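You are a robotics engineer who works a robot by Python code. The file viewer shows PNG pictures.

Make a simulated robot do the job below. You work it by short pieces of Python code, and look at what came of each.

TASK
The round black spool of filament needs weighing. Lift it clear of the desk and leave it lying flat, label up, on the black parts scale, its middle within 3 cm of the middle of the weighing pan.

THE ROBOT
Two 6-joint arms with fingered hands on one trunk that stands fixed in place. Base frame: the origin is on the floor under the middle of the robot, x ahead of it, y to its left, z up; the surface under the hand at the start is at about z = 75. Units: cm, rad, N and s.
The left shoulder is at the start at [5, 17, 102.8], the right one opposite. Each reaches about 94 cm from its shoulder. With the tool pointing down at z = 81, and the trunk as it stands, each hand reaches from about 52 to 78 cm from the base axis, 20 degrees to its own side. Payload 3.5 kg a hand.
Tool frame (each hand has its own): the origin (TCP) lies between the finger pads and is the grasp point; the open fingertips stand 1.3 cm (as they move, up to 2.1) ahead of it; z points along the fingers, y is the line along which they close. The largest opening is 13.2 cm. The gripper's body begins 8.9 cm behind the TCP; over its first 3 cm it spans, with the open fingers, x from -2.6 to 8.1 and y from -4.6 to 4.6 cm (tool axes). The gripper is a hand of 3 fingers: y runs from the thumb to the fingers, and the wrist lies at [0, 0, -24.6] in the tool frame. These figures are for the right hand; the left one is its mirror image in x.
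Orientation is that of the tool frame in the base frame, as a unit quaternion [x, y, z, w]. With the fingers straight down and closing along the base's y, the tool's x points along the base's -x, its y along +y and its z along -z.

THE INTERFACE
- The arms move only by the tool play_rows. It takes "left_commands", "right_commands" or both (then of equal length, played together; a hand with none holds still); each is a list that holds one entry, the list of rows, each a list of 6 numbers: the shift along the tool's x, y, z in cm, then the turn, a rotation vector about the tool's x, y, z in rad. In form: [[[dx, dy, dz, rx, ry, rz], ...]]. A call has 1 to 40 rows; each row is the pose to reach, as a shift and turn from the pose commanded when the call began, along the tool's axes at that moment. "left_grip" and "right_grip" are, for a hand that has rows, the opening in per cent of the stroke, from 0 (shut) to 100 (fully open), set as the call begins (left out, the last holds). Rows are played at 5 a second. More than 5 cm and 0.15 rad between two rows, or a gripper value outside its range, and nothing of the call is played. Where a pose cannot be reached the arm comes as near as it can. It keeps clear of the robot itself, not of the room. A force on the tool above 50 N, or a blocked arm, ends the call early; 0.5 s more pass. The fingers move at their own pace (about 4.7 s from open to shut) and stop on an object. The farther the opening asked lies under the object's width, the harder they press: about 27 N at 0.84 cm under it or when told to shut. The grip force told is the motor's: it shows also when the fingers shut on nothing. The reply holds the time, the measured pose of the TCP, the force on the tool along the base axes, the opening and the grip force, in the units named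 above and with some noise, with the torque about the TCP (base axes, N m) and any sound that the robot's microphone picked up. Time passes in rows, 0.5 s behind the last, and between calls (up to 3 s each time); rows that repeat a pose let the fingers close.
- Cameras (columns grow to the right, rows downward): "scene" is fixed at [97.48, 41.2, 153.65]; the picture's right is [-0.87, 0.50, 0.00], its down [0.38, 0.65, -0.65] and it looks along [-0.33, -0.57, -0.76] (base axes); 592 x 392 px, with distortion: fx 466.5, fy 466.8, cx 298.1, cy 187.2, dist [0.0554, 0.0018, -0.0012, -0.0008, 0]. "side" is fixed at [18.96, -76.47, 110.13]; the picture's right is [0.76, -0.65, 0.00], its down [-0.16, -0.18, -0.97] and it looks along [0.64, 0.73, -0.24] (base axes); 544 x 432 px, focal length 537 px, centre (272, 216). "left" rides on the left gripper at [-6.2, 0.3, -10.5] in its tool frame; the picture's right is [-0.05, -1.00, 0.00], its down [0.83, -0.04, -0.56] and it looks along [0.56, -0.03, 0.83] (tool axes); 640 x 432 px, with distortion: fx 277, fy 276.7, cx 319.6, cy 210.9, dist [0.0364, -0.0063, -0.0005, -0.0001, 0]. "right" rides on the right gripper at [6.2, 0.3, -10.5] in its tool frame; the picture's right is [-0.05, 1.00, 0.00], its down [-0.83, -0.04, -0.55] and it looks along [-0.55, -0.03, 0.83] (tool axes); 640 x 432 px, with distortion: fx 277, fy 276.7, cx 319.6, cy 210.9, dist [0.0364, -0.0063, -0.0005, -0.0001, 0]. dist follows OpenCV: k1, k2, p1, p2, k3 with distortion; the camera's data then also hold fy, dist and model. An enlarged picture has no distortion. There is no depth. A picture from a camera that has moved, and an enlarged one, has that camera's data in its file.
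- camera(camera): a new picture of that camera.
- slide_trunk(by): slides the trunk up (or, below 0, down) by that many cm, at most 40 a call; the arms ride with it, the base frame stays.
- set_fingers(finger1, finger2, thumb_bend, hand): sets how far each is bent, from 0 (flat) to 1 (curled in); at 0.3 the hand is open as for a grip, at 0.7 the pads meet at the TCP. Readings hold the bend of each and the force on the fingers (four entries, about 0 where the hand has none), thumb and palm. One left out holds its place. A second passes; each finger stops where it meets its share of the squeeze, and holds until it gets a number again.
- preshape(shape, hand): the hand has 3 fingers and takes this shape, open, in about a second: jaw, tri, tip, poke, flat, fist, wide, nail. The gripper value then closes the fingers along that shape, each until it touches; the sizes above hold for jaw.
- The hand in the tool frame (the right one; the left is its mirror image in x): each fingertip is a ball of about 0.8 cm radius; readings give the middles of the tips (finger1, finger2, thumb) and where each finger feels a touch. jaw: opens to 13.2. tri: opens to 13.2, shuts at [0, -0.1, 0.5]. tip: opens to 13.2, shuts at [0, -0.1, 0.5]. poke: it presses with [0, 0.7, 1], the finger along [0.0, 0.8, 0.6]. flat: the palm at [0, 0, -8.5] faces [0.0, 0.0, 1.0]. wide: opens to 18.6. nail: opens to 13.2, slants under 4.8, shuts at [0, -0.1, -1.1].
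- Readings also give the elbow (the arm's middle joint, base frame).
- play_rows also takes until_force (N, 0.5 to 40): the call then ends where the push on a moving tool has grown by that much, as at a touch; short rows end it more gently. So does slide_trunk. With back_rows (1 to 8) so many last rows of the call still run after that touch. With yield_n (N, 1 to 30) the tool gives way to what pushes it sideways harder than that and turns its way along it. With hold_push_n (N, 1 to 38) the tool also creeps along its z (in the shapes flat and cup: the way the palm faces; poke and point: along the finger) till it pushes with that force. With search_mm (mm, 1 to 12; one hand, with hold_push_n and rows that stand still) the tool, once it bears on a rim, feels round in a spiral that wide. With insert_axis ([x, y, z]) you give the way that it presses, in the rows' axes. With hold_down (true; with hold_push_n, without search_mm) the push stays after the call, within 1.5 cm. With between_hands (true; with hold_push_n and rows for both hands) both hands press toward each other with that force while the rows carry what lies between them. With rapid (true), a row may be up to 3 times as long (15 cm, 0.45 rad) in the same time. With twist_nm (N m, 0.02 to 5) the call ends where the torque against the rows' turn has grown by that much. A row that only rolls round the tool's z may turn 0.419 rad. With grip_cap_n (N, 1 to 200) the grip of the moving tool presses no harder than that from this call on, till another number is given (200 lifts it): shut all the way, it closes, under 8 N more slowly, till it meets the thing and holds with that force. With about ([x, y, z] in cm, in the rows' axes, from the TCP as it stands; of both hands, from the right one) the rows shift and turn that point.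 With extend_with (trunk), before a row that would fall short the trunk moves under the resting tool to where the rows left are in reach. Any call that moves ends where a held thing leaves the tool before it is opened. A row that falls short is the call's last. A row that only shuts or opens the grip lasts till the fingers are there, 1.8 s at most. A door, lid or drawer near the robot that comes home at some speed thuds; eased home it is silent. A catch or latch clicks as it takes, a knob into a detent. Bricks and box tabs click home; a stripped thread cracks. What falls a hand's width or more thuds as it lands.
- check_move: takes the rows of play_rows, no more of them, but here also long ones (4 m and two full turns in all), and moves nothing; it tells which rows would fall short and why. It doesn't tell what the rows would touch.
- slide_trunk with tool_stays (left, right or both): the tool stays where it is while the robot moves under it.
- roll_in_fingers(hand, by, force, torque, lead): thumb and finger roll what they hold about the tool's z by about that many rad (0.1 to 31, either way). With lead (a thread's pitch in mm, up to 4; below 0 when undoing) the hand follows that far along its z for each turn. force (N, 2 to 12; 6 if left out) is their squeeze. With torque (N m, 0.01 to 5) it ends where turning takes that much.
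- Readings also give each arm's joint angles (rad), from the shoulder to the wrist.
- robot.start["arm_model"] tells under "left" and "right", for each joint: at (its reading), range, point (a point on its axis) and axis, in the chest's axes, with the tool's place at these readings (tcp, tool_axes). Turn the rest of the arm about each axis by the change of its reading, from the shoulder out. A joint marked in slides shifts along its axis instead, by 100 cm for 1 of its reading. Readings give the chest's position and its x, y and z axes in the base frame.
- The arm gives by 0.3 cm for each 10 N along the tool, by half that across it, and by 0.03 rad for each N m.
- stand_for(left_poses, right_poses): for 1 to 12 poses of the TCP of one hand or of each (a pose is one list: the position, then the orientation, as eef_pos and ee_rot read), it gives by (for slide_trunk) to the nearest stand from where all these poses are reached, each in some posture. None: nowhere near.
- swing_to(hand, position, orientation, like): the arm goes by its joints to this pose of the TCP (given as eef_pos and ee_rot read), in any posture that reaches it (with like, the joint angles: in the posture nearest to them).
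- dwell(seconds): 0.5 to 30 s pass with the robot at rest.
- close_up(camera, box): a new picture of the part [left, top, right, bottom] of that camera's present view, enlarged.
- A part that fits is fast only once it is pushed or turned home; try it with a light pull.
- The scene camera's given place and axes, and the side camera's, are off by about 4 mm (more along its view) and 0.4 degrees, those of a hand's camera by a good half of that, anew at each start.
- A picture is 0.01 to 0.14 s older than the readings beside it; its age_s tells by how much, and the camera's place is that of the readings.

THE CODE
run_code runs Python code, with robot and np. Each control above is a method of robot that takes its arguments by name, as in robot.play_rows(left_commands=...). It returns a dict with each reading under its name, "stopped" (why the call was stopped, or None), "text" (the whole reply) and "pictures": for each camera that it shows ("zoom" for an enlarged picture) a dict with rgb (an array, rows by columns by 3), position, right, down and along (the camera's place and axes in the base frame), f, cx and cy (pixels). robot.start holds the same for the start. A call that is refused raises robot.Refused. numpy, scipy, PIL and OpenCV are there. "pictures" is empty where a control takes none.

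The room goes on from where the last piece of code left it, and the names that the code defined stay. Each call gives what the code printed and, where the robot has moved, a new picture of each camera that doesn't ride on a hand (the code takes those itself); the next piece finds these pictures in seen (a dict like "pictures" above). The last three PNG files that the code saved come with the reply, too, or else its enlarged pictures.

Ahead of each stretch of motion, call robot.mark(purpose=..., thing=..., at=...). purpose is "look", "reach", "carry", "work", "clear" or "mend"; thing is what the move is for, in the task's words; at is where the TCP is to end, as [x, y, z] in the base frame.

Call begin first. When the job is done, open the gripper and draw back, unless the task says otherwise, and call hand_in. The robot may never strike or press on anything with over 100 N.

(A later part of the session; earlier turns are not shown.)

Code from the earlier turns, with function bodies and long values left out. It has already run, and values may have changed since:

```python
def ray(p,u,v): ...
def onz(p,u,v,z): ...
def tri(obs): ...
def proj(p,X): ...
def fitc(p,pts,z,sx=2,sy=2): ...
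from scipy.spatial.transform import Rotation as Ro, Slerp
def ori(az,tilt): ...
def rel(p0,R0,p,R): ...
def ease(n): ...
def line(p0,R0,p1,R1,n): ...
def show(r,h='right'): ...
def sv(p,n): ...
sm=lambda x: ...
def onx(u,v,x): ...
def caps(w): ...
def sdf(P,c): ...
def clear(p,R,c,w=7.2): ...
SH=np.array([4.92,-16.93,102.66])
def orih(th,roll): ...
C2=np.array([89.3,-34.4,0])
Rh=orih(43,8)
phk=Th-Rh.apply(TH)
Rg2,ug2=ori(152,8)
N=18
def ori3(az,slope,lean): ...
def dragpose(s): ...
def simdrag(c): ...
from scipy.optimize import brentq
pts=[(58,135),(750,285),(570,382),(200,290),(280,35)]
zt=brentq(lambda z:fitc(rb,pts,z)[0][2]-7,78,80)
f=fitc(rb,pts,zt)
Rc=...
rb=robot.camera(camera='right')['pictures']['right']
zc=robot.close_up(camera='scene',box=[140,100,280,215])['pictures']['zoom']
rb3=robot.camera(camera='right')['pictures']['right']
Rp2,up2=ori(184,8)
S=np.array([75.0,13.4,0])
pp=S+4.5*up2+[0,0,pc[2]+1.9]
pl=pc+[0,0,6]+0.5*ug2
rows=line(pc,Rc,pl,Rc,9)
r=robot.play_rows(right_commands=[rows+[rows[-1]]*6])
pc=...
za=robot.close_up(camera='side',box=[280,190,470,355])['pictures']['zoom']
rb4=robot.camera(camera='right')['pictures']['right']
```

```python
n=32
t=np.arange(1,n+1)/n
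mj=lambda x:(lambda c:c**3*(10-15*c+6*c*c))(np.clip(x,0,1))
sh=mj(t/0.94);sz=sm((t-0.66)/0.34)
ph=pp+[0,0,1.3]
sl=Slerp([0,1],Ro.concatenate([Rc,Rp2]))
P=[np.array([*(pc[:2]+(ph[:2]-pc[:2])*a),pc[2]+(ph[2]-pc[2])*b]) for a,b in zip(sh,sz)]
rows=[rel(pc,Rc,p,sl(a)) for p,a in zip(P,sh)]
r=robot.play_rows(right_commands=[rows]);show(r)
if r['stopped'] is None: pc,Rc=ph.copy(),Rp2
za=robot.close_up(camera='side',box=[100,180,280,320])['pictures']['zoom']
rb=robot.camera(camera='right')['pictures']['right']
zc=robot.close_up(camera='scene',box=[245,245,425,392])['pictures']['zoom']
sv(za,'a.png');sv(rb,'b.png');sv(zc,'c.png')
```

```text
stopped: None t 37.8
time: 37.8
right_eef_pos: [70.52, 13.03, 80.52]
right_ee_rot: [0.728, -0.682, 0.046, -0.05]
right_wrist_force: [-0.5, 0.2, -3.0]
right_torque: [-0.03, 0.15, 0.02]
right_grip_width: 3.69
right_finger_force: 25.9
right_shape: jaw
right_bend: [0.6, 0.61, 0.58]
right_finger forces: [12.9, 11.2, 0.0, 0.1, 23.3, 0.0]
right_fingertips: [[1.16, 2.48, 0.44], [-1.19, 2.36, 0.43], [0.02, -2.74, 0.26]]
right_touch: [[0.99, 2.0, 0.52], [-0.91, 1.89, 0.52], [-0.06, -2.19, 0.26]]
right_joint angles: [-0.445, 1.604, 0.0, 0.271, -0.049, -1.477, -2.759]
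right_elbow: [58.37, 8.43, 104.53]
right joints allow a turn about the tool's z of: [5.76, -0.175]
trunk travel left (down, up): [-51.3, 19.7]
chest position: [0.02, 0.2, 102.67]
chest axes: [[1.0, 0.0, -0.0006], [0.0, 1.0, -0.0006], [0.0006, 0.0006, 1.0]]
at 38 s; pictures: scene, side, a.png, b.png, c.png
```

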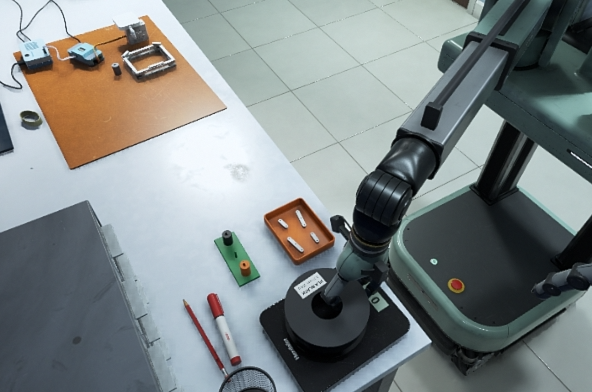

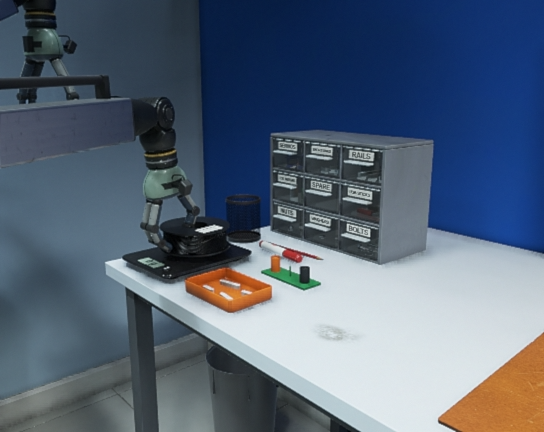

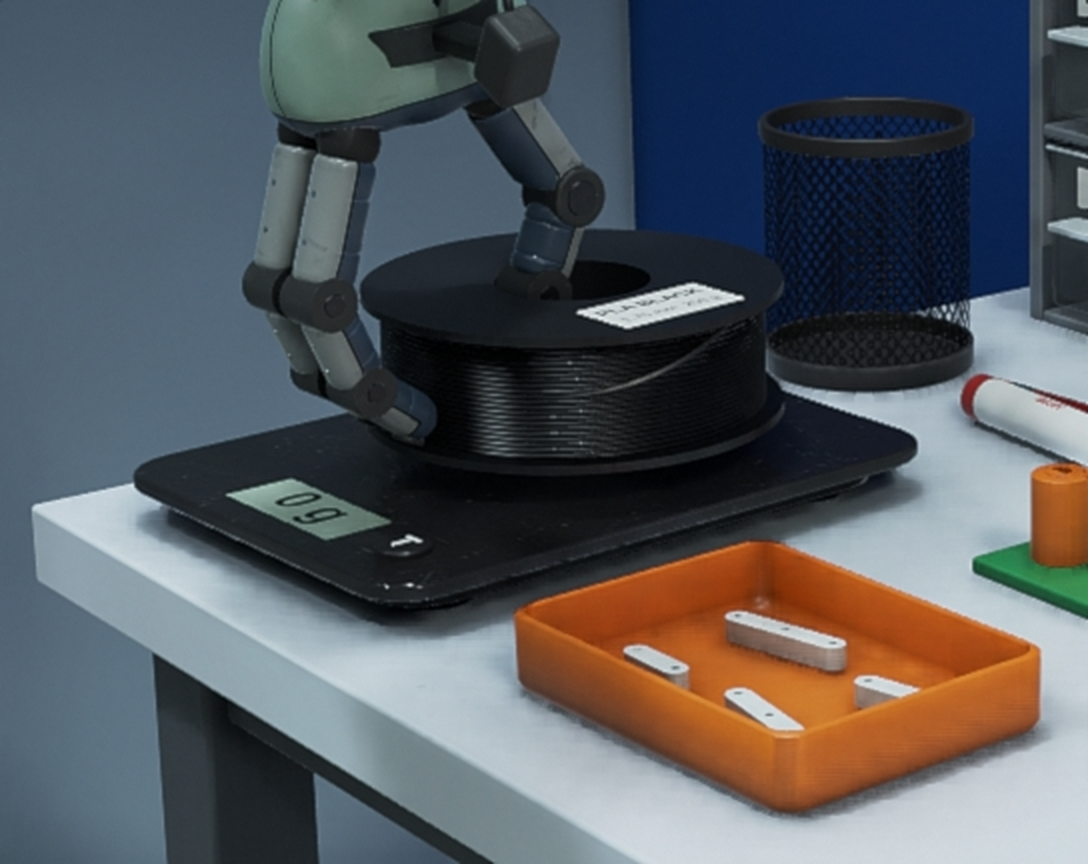

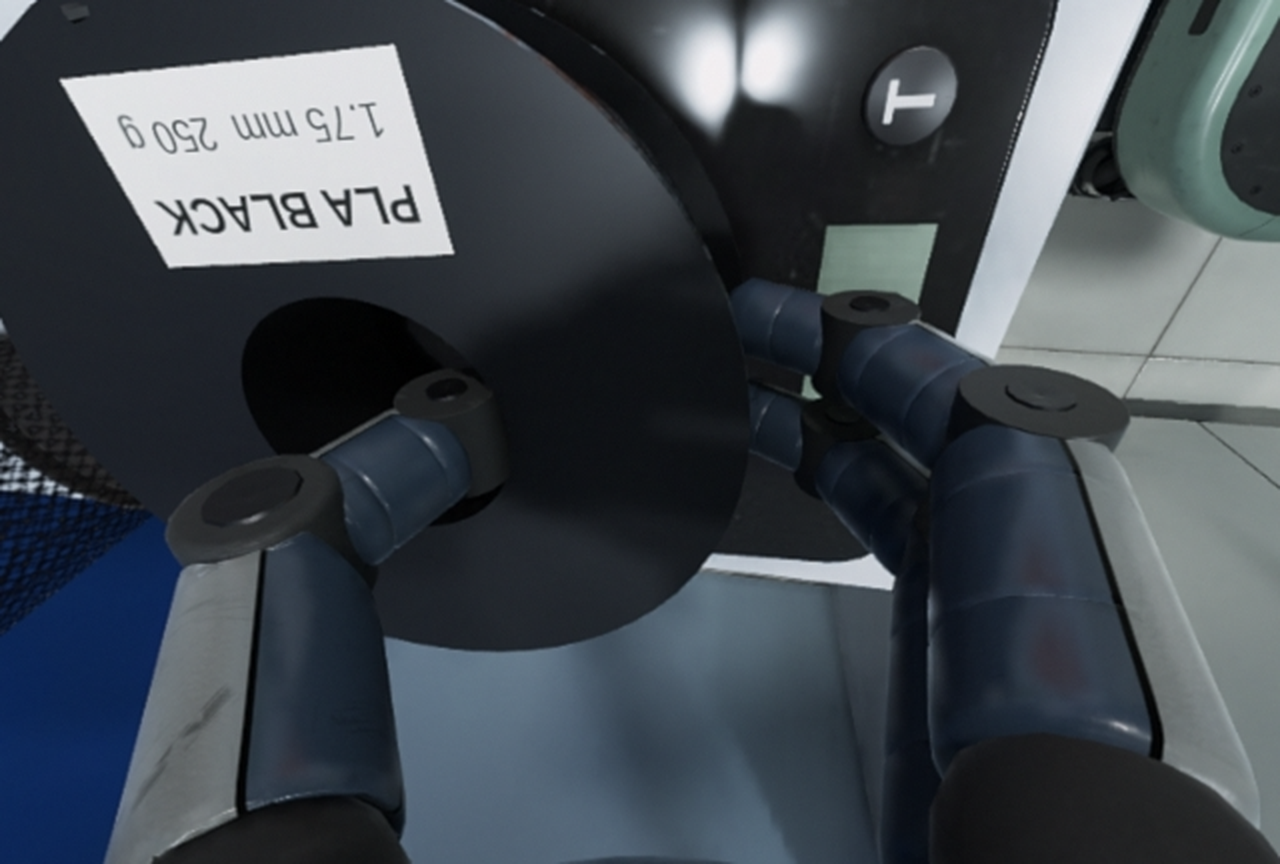

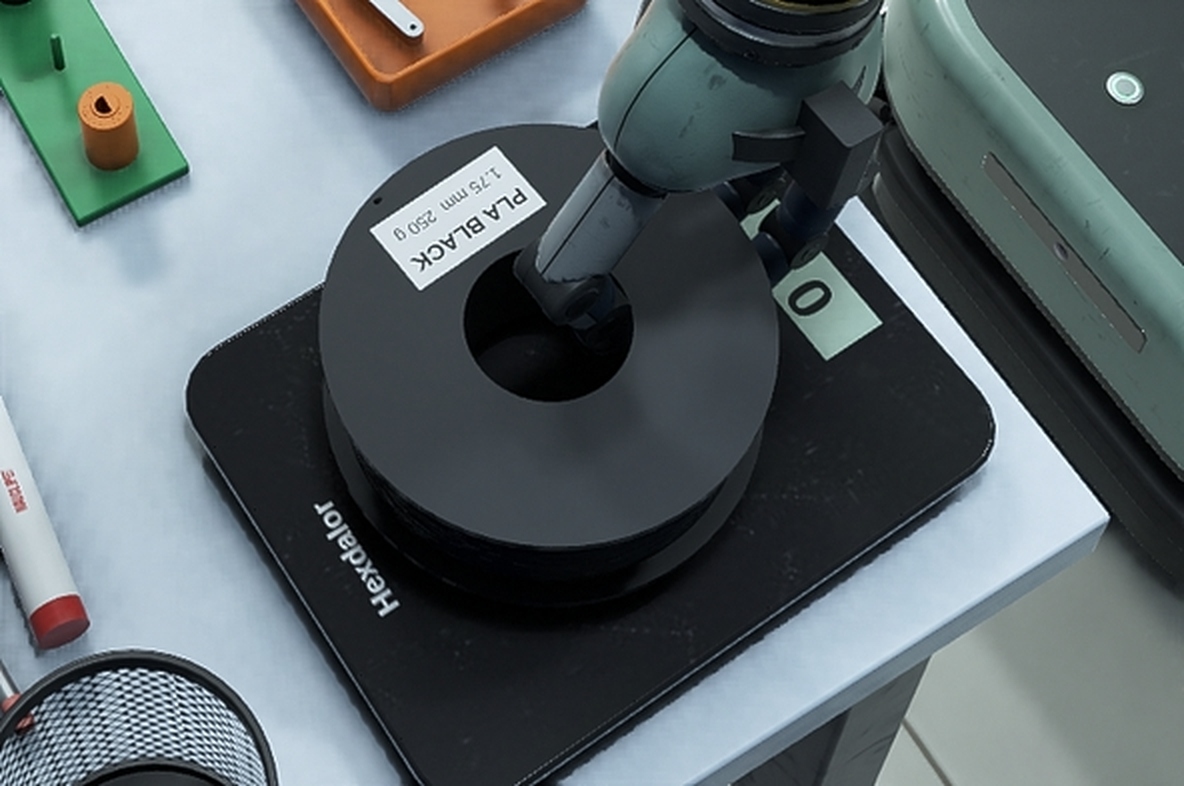

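```python
print(fitc(zc,[(319,330),(779,335),(545,124),(555,546),(380,485)],82.65))
pd=pp+[0,0.3,-0.5]
rows=[rel(pc,Rc,pc+(pd-pc)*np.array([min(1,2*s),min(1,2*s),s]),Rc) for s in [0.12,0.28,0.43,0.55,0.64,0.71,0.77,0.83,0.89,0.95,1.0]]
r=robot.play_rows(right_commands=[rows],until_force=3.0);show(r)
za=robot.close_up(camera='side',box=[100,180,280,320])['pictures']['zoom'];sv(za,'a.png')
```

```text
(array([75.51, 12.62,  7.04]), np.float64(0.16047243161958313))
stopped: stopped in row 11 (right hand): the force on the tool changed by as much as was asked; the commanded pose now lies on the row's line, as far along as the tool got t 40.4
time: 40.4
right_eef_pos: [70.49, 13.36, 79.02]
right_ee_rot: [0.728, -0.682, 0.046, -0.05]
right_wrist_force: [-0.3, -0.4, -2.0]
right_torque: [-0.01, 0.19, -0.04]
right_grip_width: 3.69
right_finger_force: 26.0
right_shape: jaw
right_bend: [0.6, 0.61, 0.58]
right_finger forces: [13.5, 11.0, 0.0, 0.1, 23.4, 0.0]
right_fingertips: [[1.16, 2.48, 0.44], [-1.19, 2.36, 0.43], [0.02, -2.74, 0.26]]
right_touch: [[0.99, 1.97, 0.46], [-1.0, 1.83, 0.52], [-0.04, -2.18, 0.3]]
right_joint angles: [-0.45, 1.583, 0.0, 0.271, -0.049, -1.456, -2.754]
right_elbow: [58.16, 8.88, 103.37]
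right joints allow a turn about the tool's z of: [5.76, -0.175]
trunk travel left (down, up): [-51.3, 19.7]
chest position: [0.01, 0.2, 102.67]
chest axes: [[1.0, 0.0, -0.0004], [0.0, 1.0, -0.0007], [0.0004, 0.0007, 1.0]]
stopped in row 11 (right hand): the force on the tool changed by as much as was asked; the commanded pose now lies on the row's line, as far along as the tool got
at 40 s; pictures: scene, side, a.png
```

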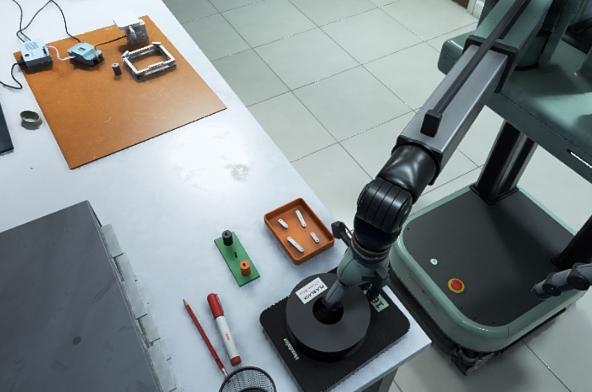

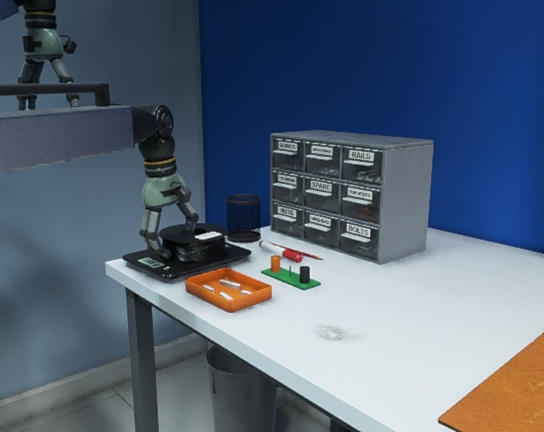

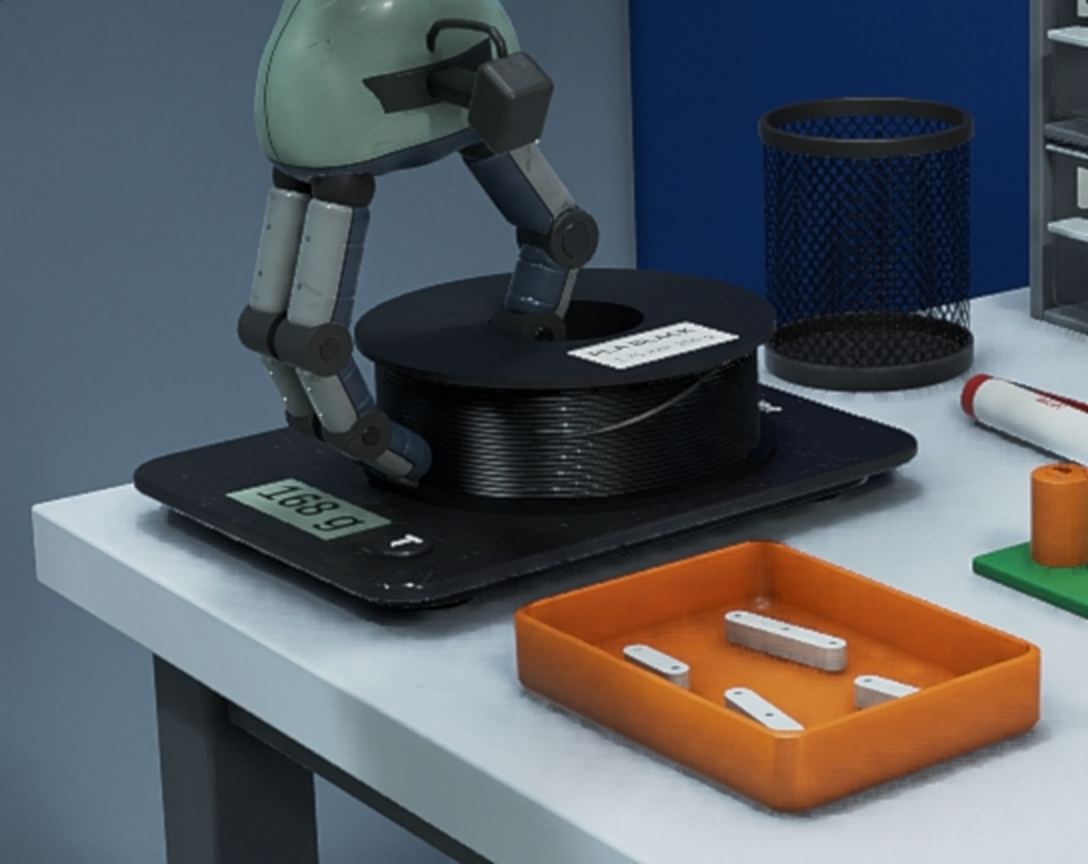

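```python
pc=np.array(r['right_eef_pos'])
pend=pc+np.array([-5,-4,14.])
robot.mark(purpose='clear',thing='the round black spool of filament',at=[float(x) for x in pend])
r=robot.play_rows(right_commands=[[[0]*6]],right_grip=55);show(r)
if r['right_grip_width']>6.8 and max(r['right_finger forces'])<0.6:
    t=np.arange(1,13)/12
    P=[pc+(pend-pc)*np.array([a,a,b]) for a,b in zip(sm((t-0.42)/0.58),sm(t))]
    print(np.round([clear(p-[0,0,1.8],Rc,np.array([75.1,13.6,0])).min() for p in P],1))
    r=robot.play_rows(right_commands=[[rel(pc,Rc,p,Rc) for p in P]]);show(r)
za=robot.close_up(camera='side',box=[100,180,280,320])['pictures']['zoom']
rb=robot.camera(camera='right')['pictures']['right']
zc=robot.close_up(camera='scene',box=[245,245,425,392])['pictures']['zoom']
sv(za,'a.png');sv(rb,'b.png');sv(zc,'c.png')
```

```text
stopped: None t 41.6
time: 41.6
right_eef_pos: [70.52, 13.41, 79.02]
right_ee_rot: [0.728, -0.682, 0.047, -0.052]
right_wrist_force: [0.4, -0.1, 0.4]
right_mean force: [-0.11, -0.03, -0.38]
right_torque: [-0.01, -0.03, -0.02]
right_grip_width: 7.21
right_finger_force: 0.0
right_shape: jaw
right_bend: [0.48, 0.48, 0.48]
right_finger forces: [0.1, 0.1, 0.0, 0.0, 0.0, 0.0]
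right_fingertips: [[1.18, 4.37, 0.49], [-1.24, 4.34, 0.54], [-0.05, -4.53, 0.39]]
right_joint angles: [-0.452, 1.583, 0.0, 0.269, -0.052, -1.45, -2.754]
right_elbow: [58.07, 8.63, 103.32]
right joints allow a turn about the tool's z of: [5.76, -0.175]
trunk travel left (down, up): [-51.3, 19.7]
chest position: [-0.01, 0.19, 102.67]
chest axes: [[1.0, 0.0, -0.0003], [0.0, 1.0, -0.0006], [0.0003, 0.0006, 1.0]]
[ 0.6  1.4  1.4  1.2  2.   3.5  5.4  7.3  9.  10.2 10.9 11.2]
stopped: None t 44.4
time: 44.4
right_eef_pos: [65.46, 9.27, 93.03]
right_ee_rot: [0.728, -0.682, 0.048, -0.053]
right_wrist_force: [0.5, 0.2, 0.3]
right_torque: [-0.03, -0.01, 0.0]
right_grip_width: 7.21
right_finger_force: 0.0
right_shape: jaw
right_bend: [0.48, 0.48, 0.48]
right_finger forces: [0.1, 0.1, 0.0, 0.0, 0.0, 0.1]
right_fingertips: [[1.18, 4.37, 0.49], [-1.24, 4.34, 0.54], [-0.05, -4.53, 0.39]]
right_joint angles: [-0.428, 1.803, 0.0, 0.223, -0.047, -1.669, -2.787]
right_elbow: [52.95, 5.04, 115.27]
right joints allow a turn about the tool's z of: [5.76, -0.175]
trunk travel left (down, up): [-51.3, 19.7]
chest position: [-0.02, 0.19, 102.67]
chest axes: [[1.0, 0.0, -0.0002], [0.0, 1.0, -0.0005], [0.0002, 0.0005, 1.0]]
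at 44 s; pictures: scene, side, a.png, b.png, c.png
```

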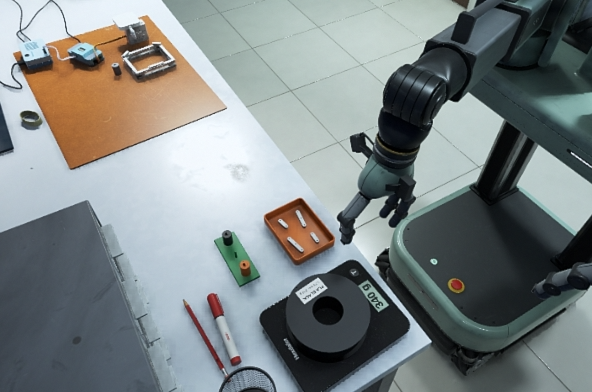

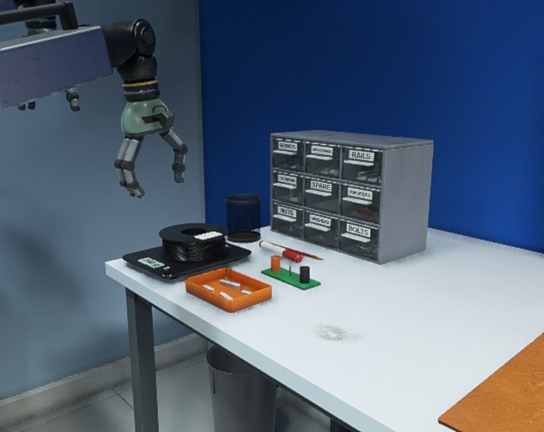

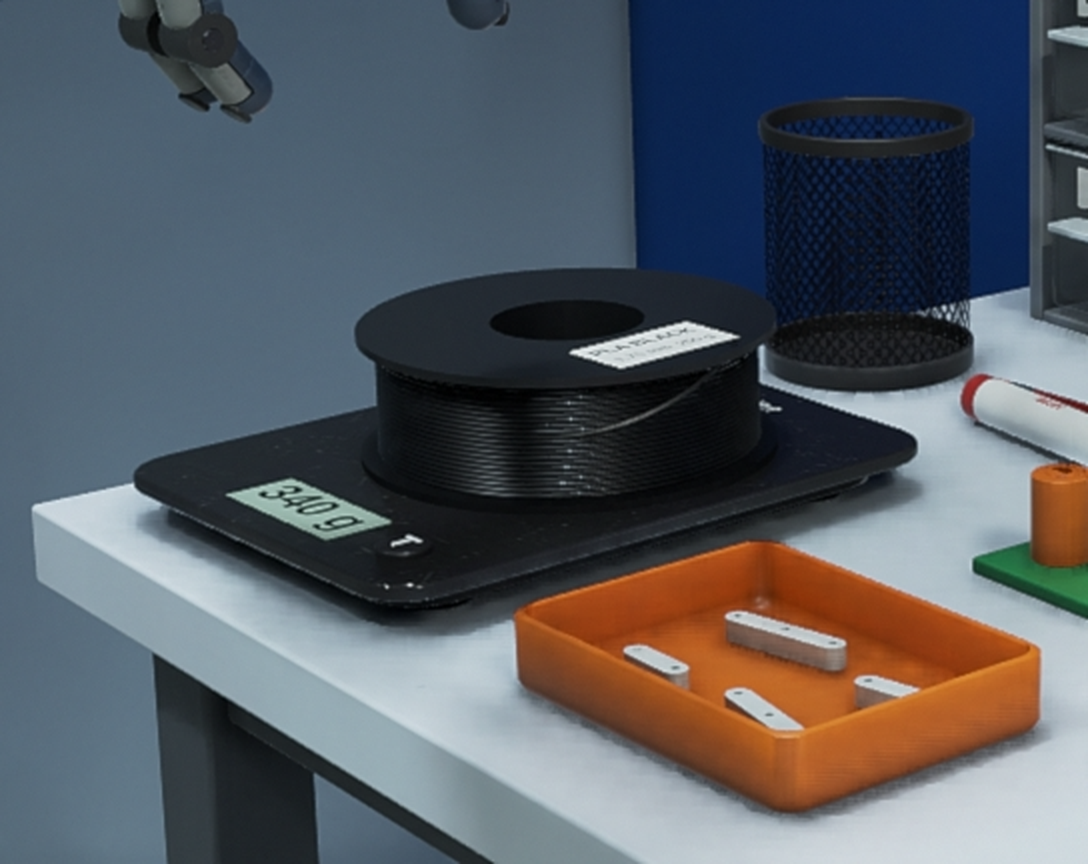

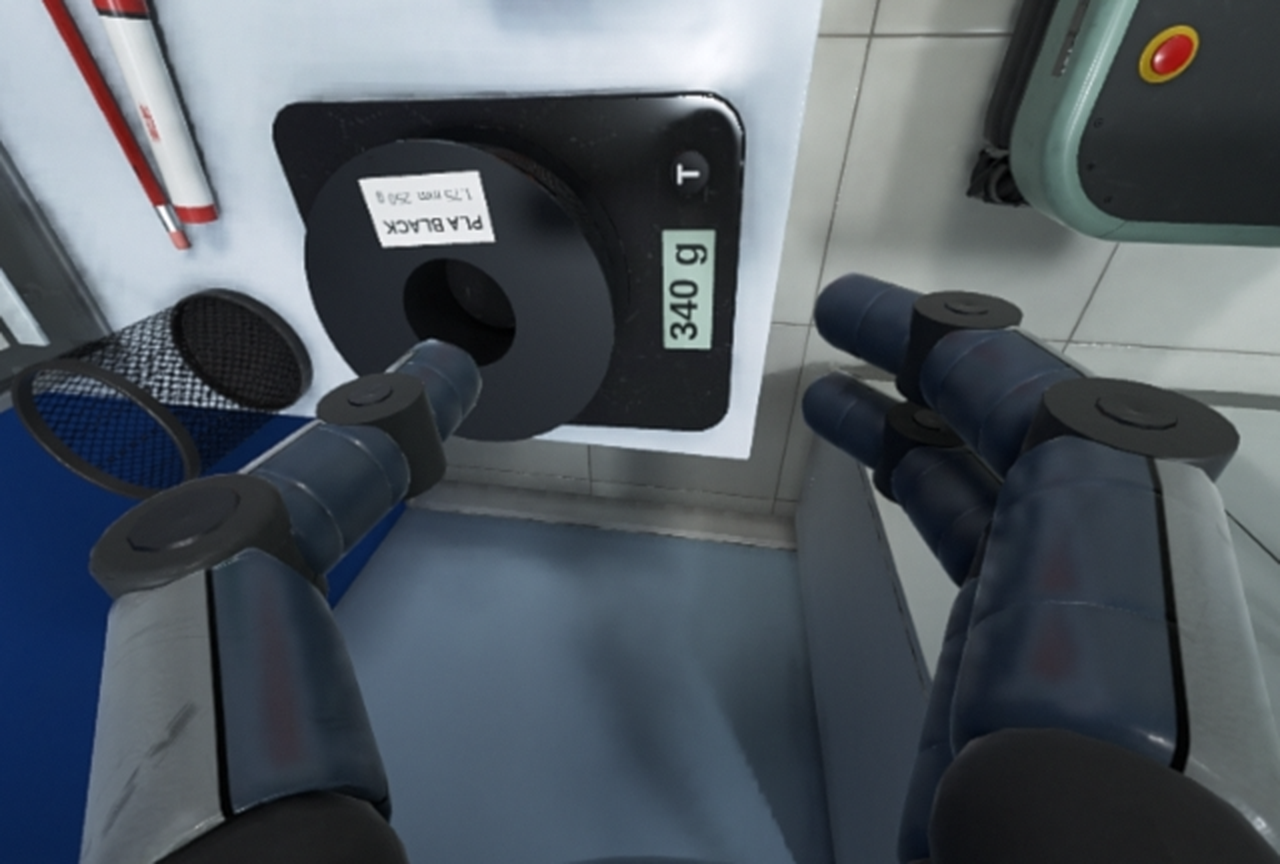

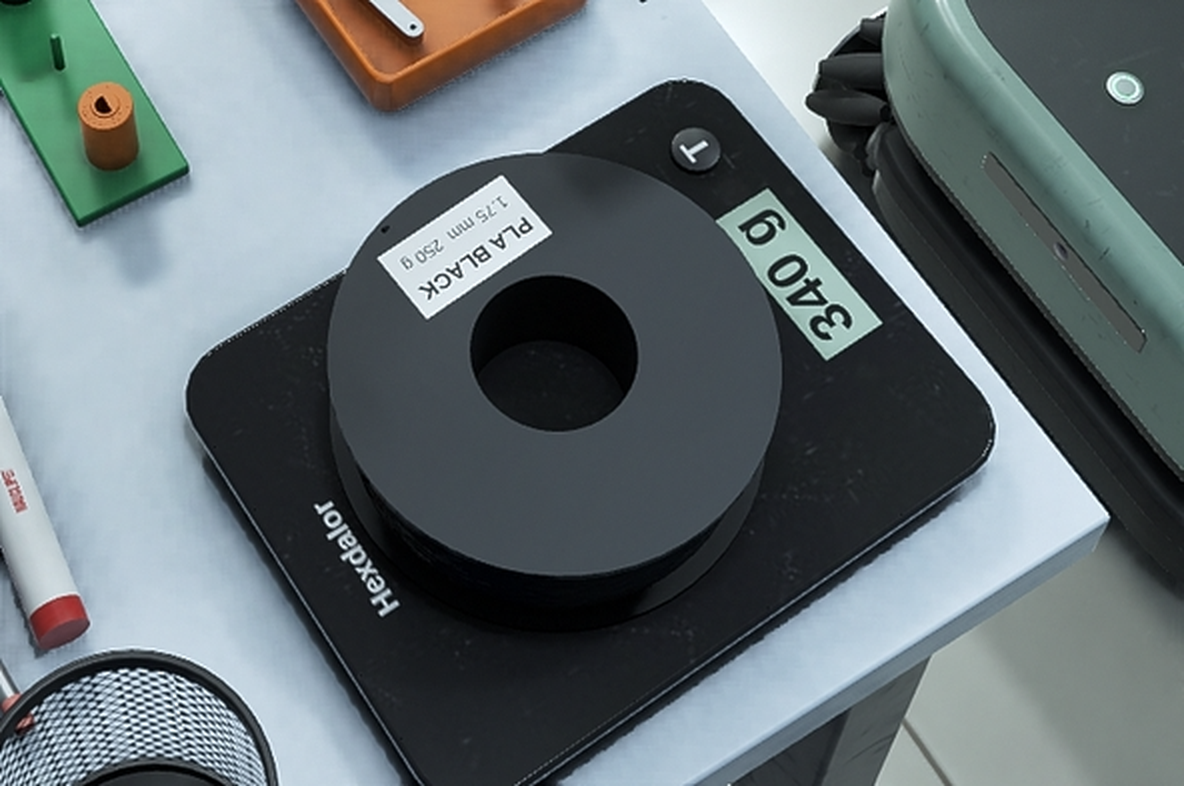

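```python
hub=fitc(zc,[(470,350),(638,356),(551,275),(558,432)],81.4)[0]
E=[[onz(zc,u/2,v/2,76.9)[:2] for u,v in e] for e in [[(220,344),(650,88)],[(735,105),(985,402)],[(975,468),(530,777)],[(200,440),(415,778)]]]
def X(a,b):
    s=np.linalg.solve(np.stack([a[1]-a[0],b[0]-b[1]],1),b[0]-a[0]);return a[0]+s[0]*(a[1]-a[0])
K=np.array([X(E[i],E[(i+1)%4]) for i in range(4)]);print(K,K.mean(0),hub,np.linalg.norm(hub[:2]-K.mean(0)))
```

```text
[[63.6   4.37]
 [62.87 21.24]
 [84.7  22.41]
 [85.62  5.68]] [74.2  13.42] [75.43 13.01  2.6 ] 1.2996668850715463
at 44 s; pictures: none, as the robot has not moved
```

Request:
hand_in()

```text
Handed in.
```

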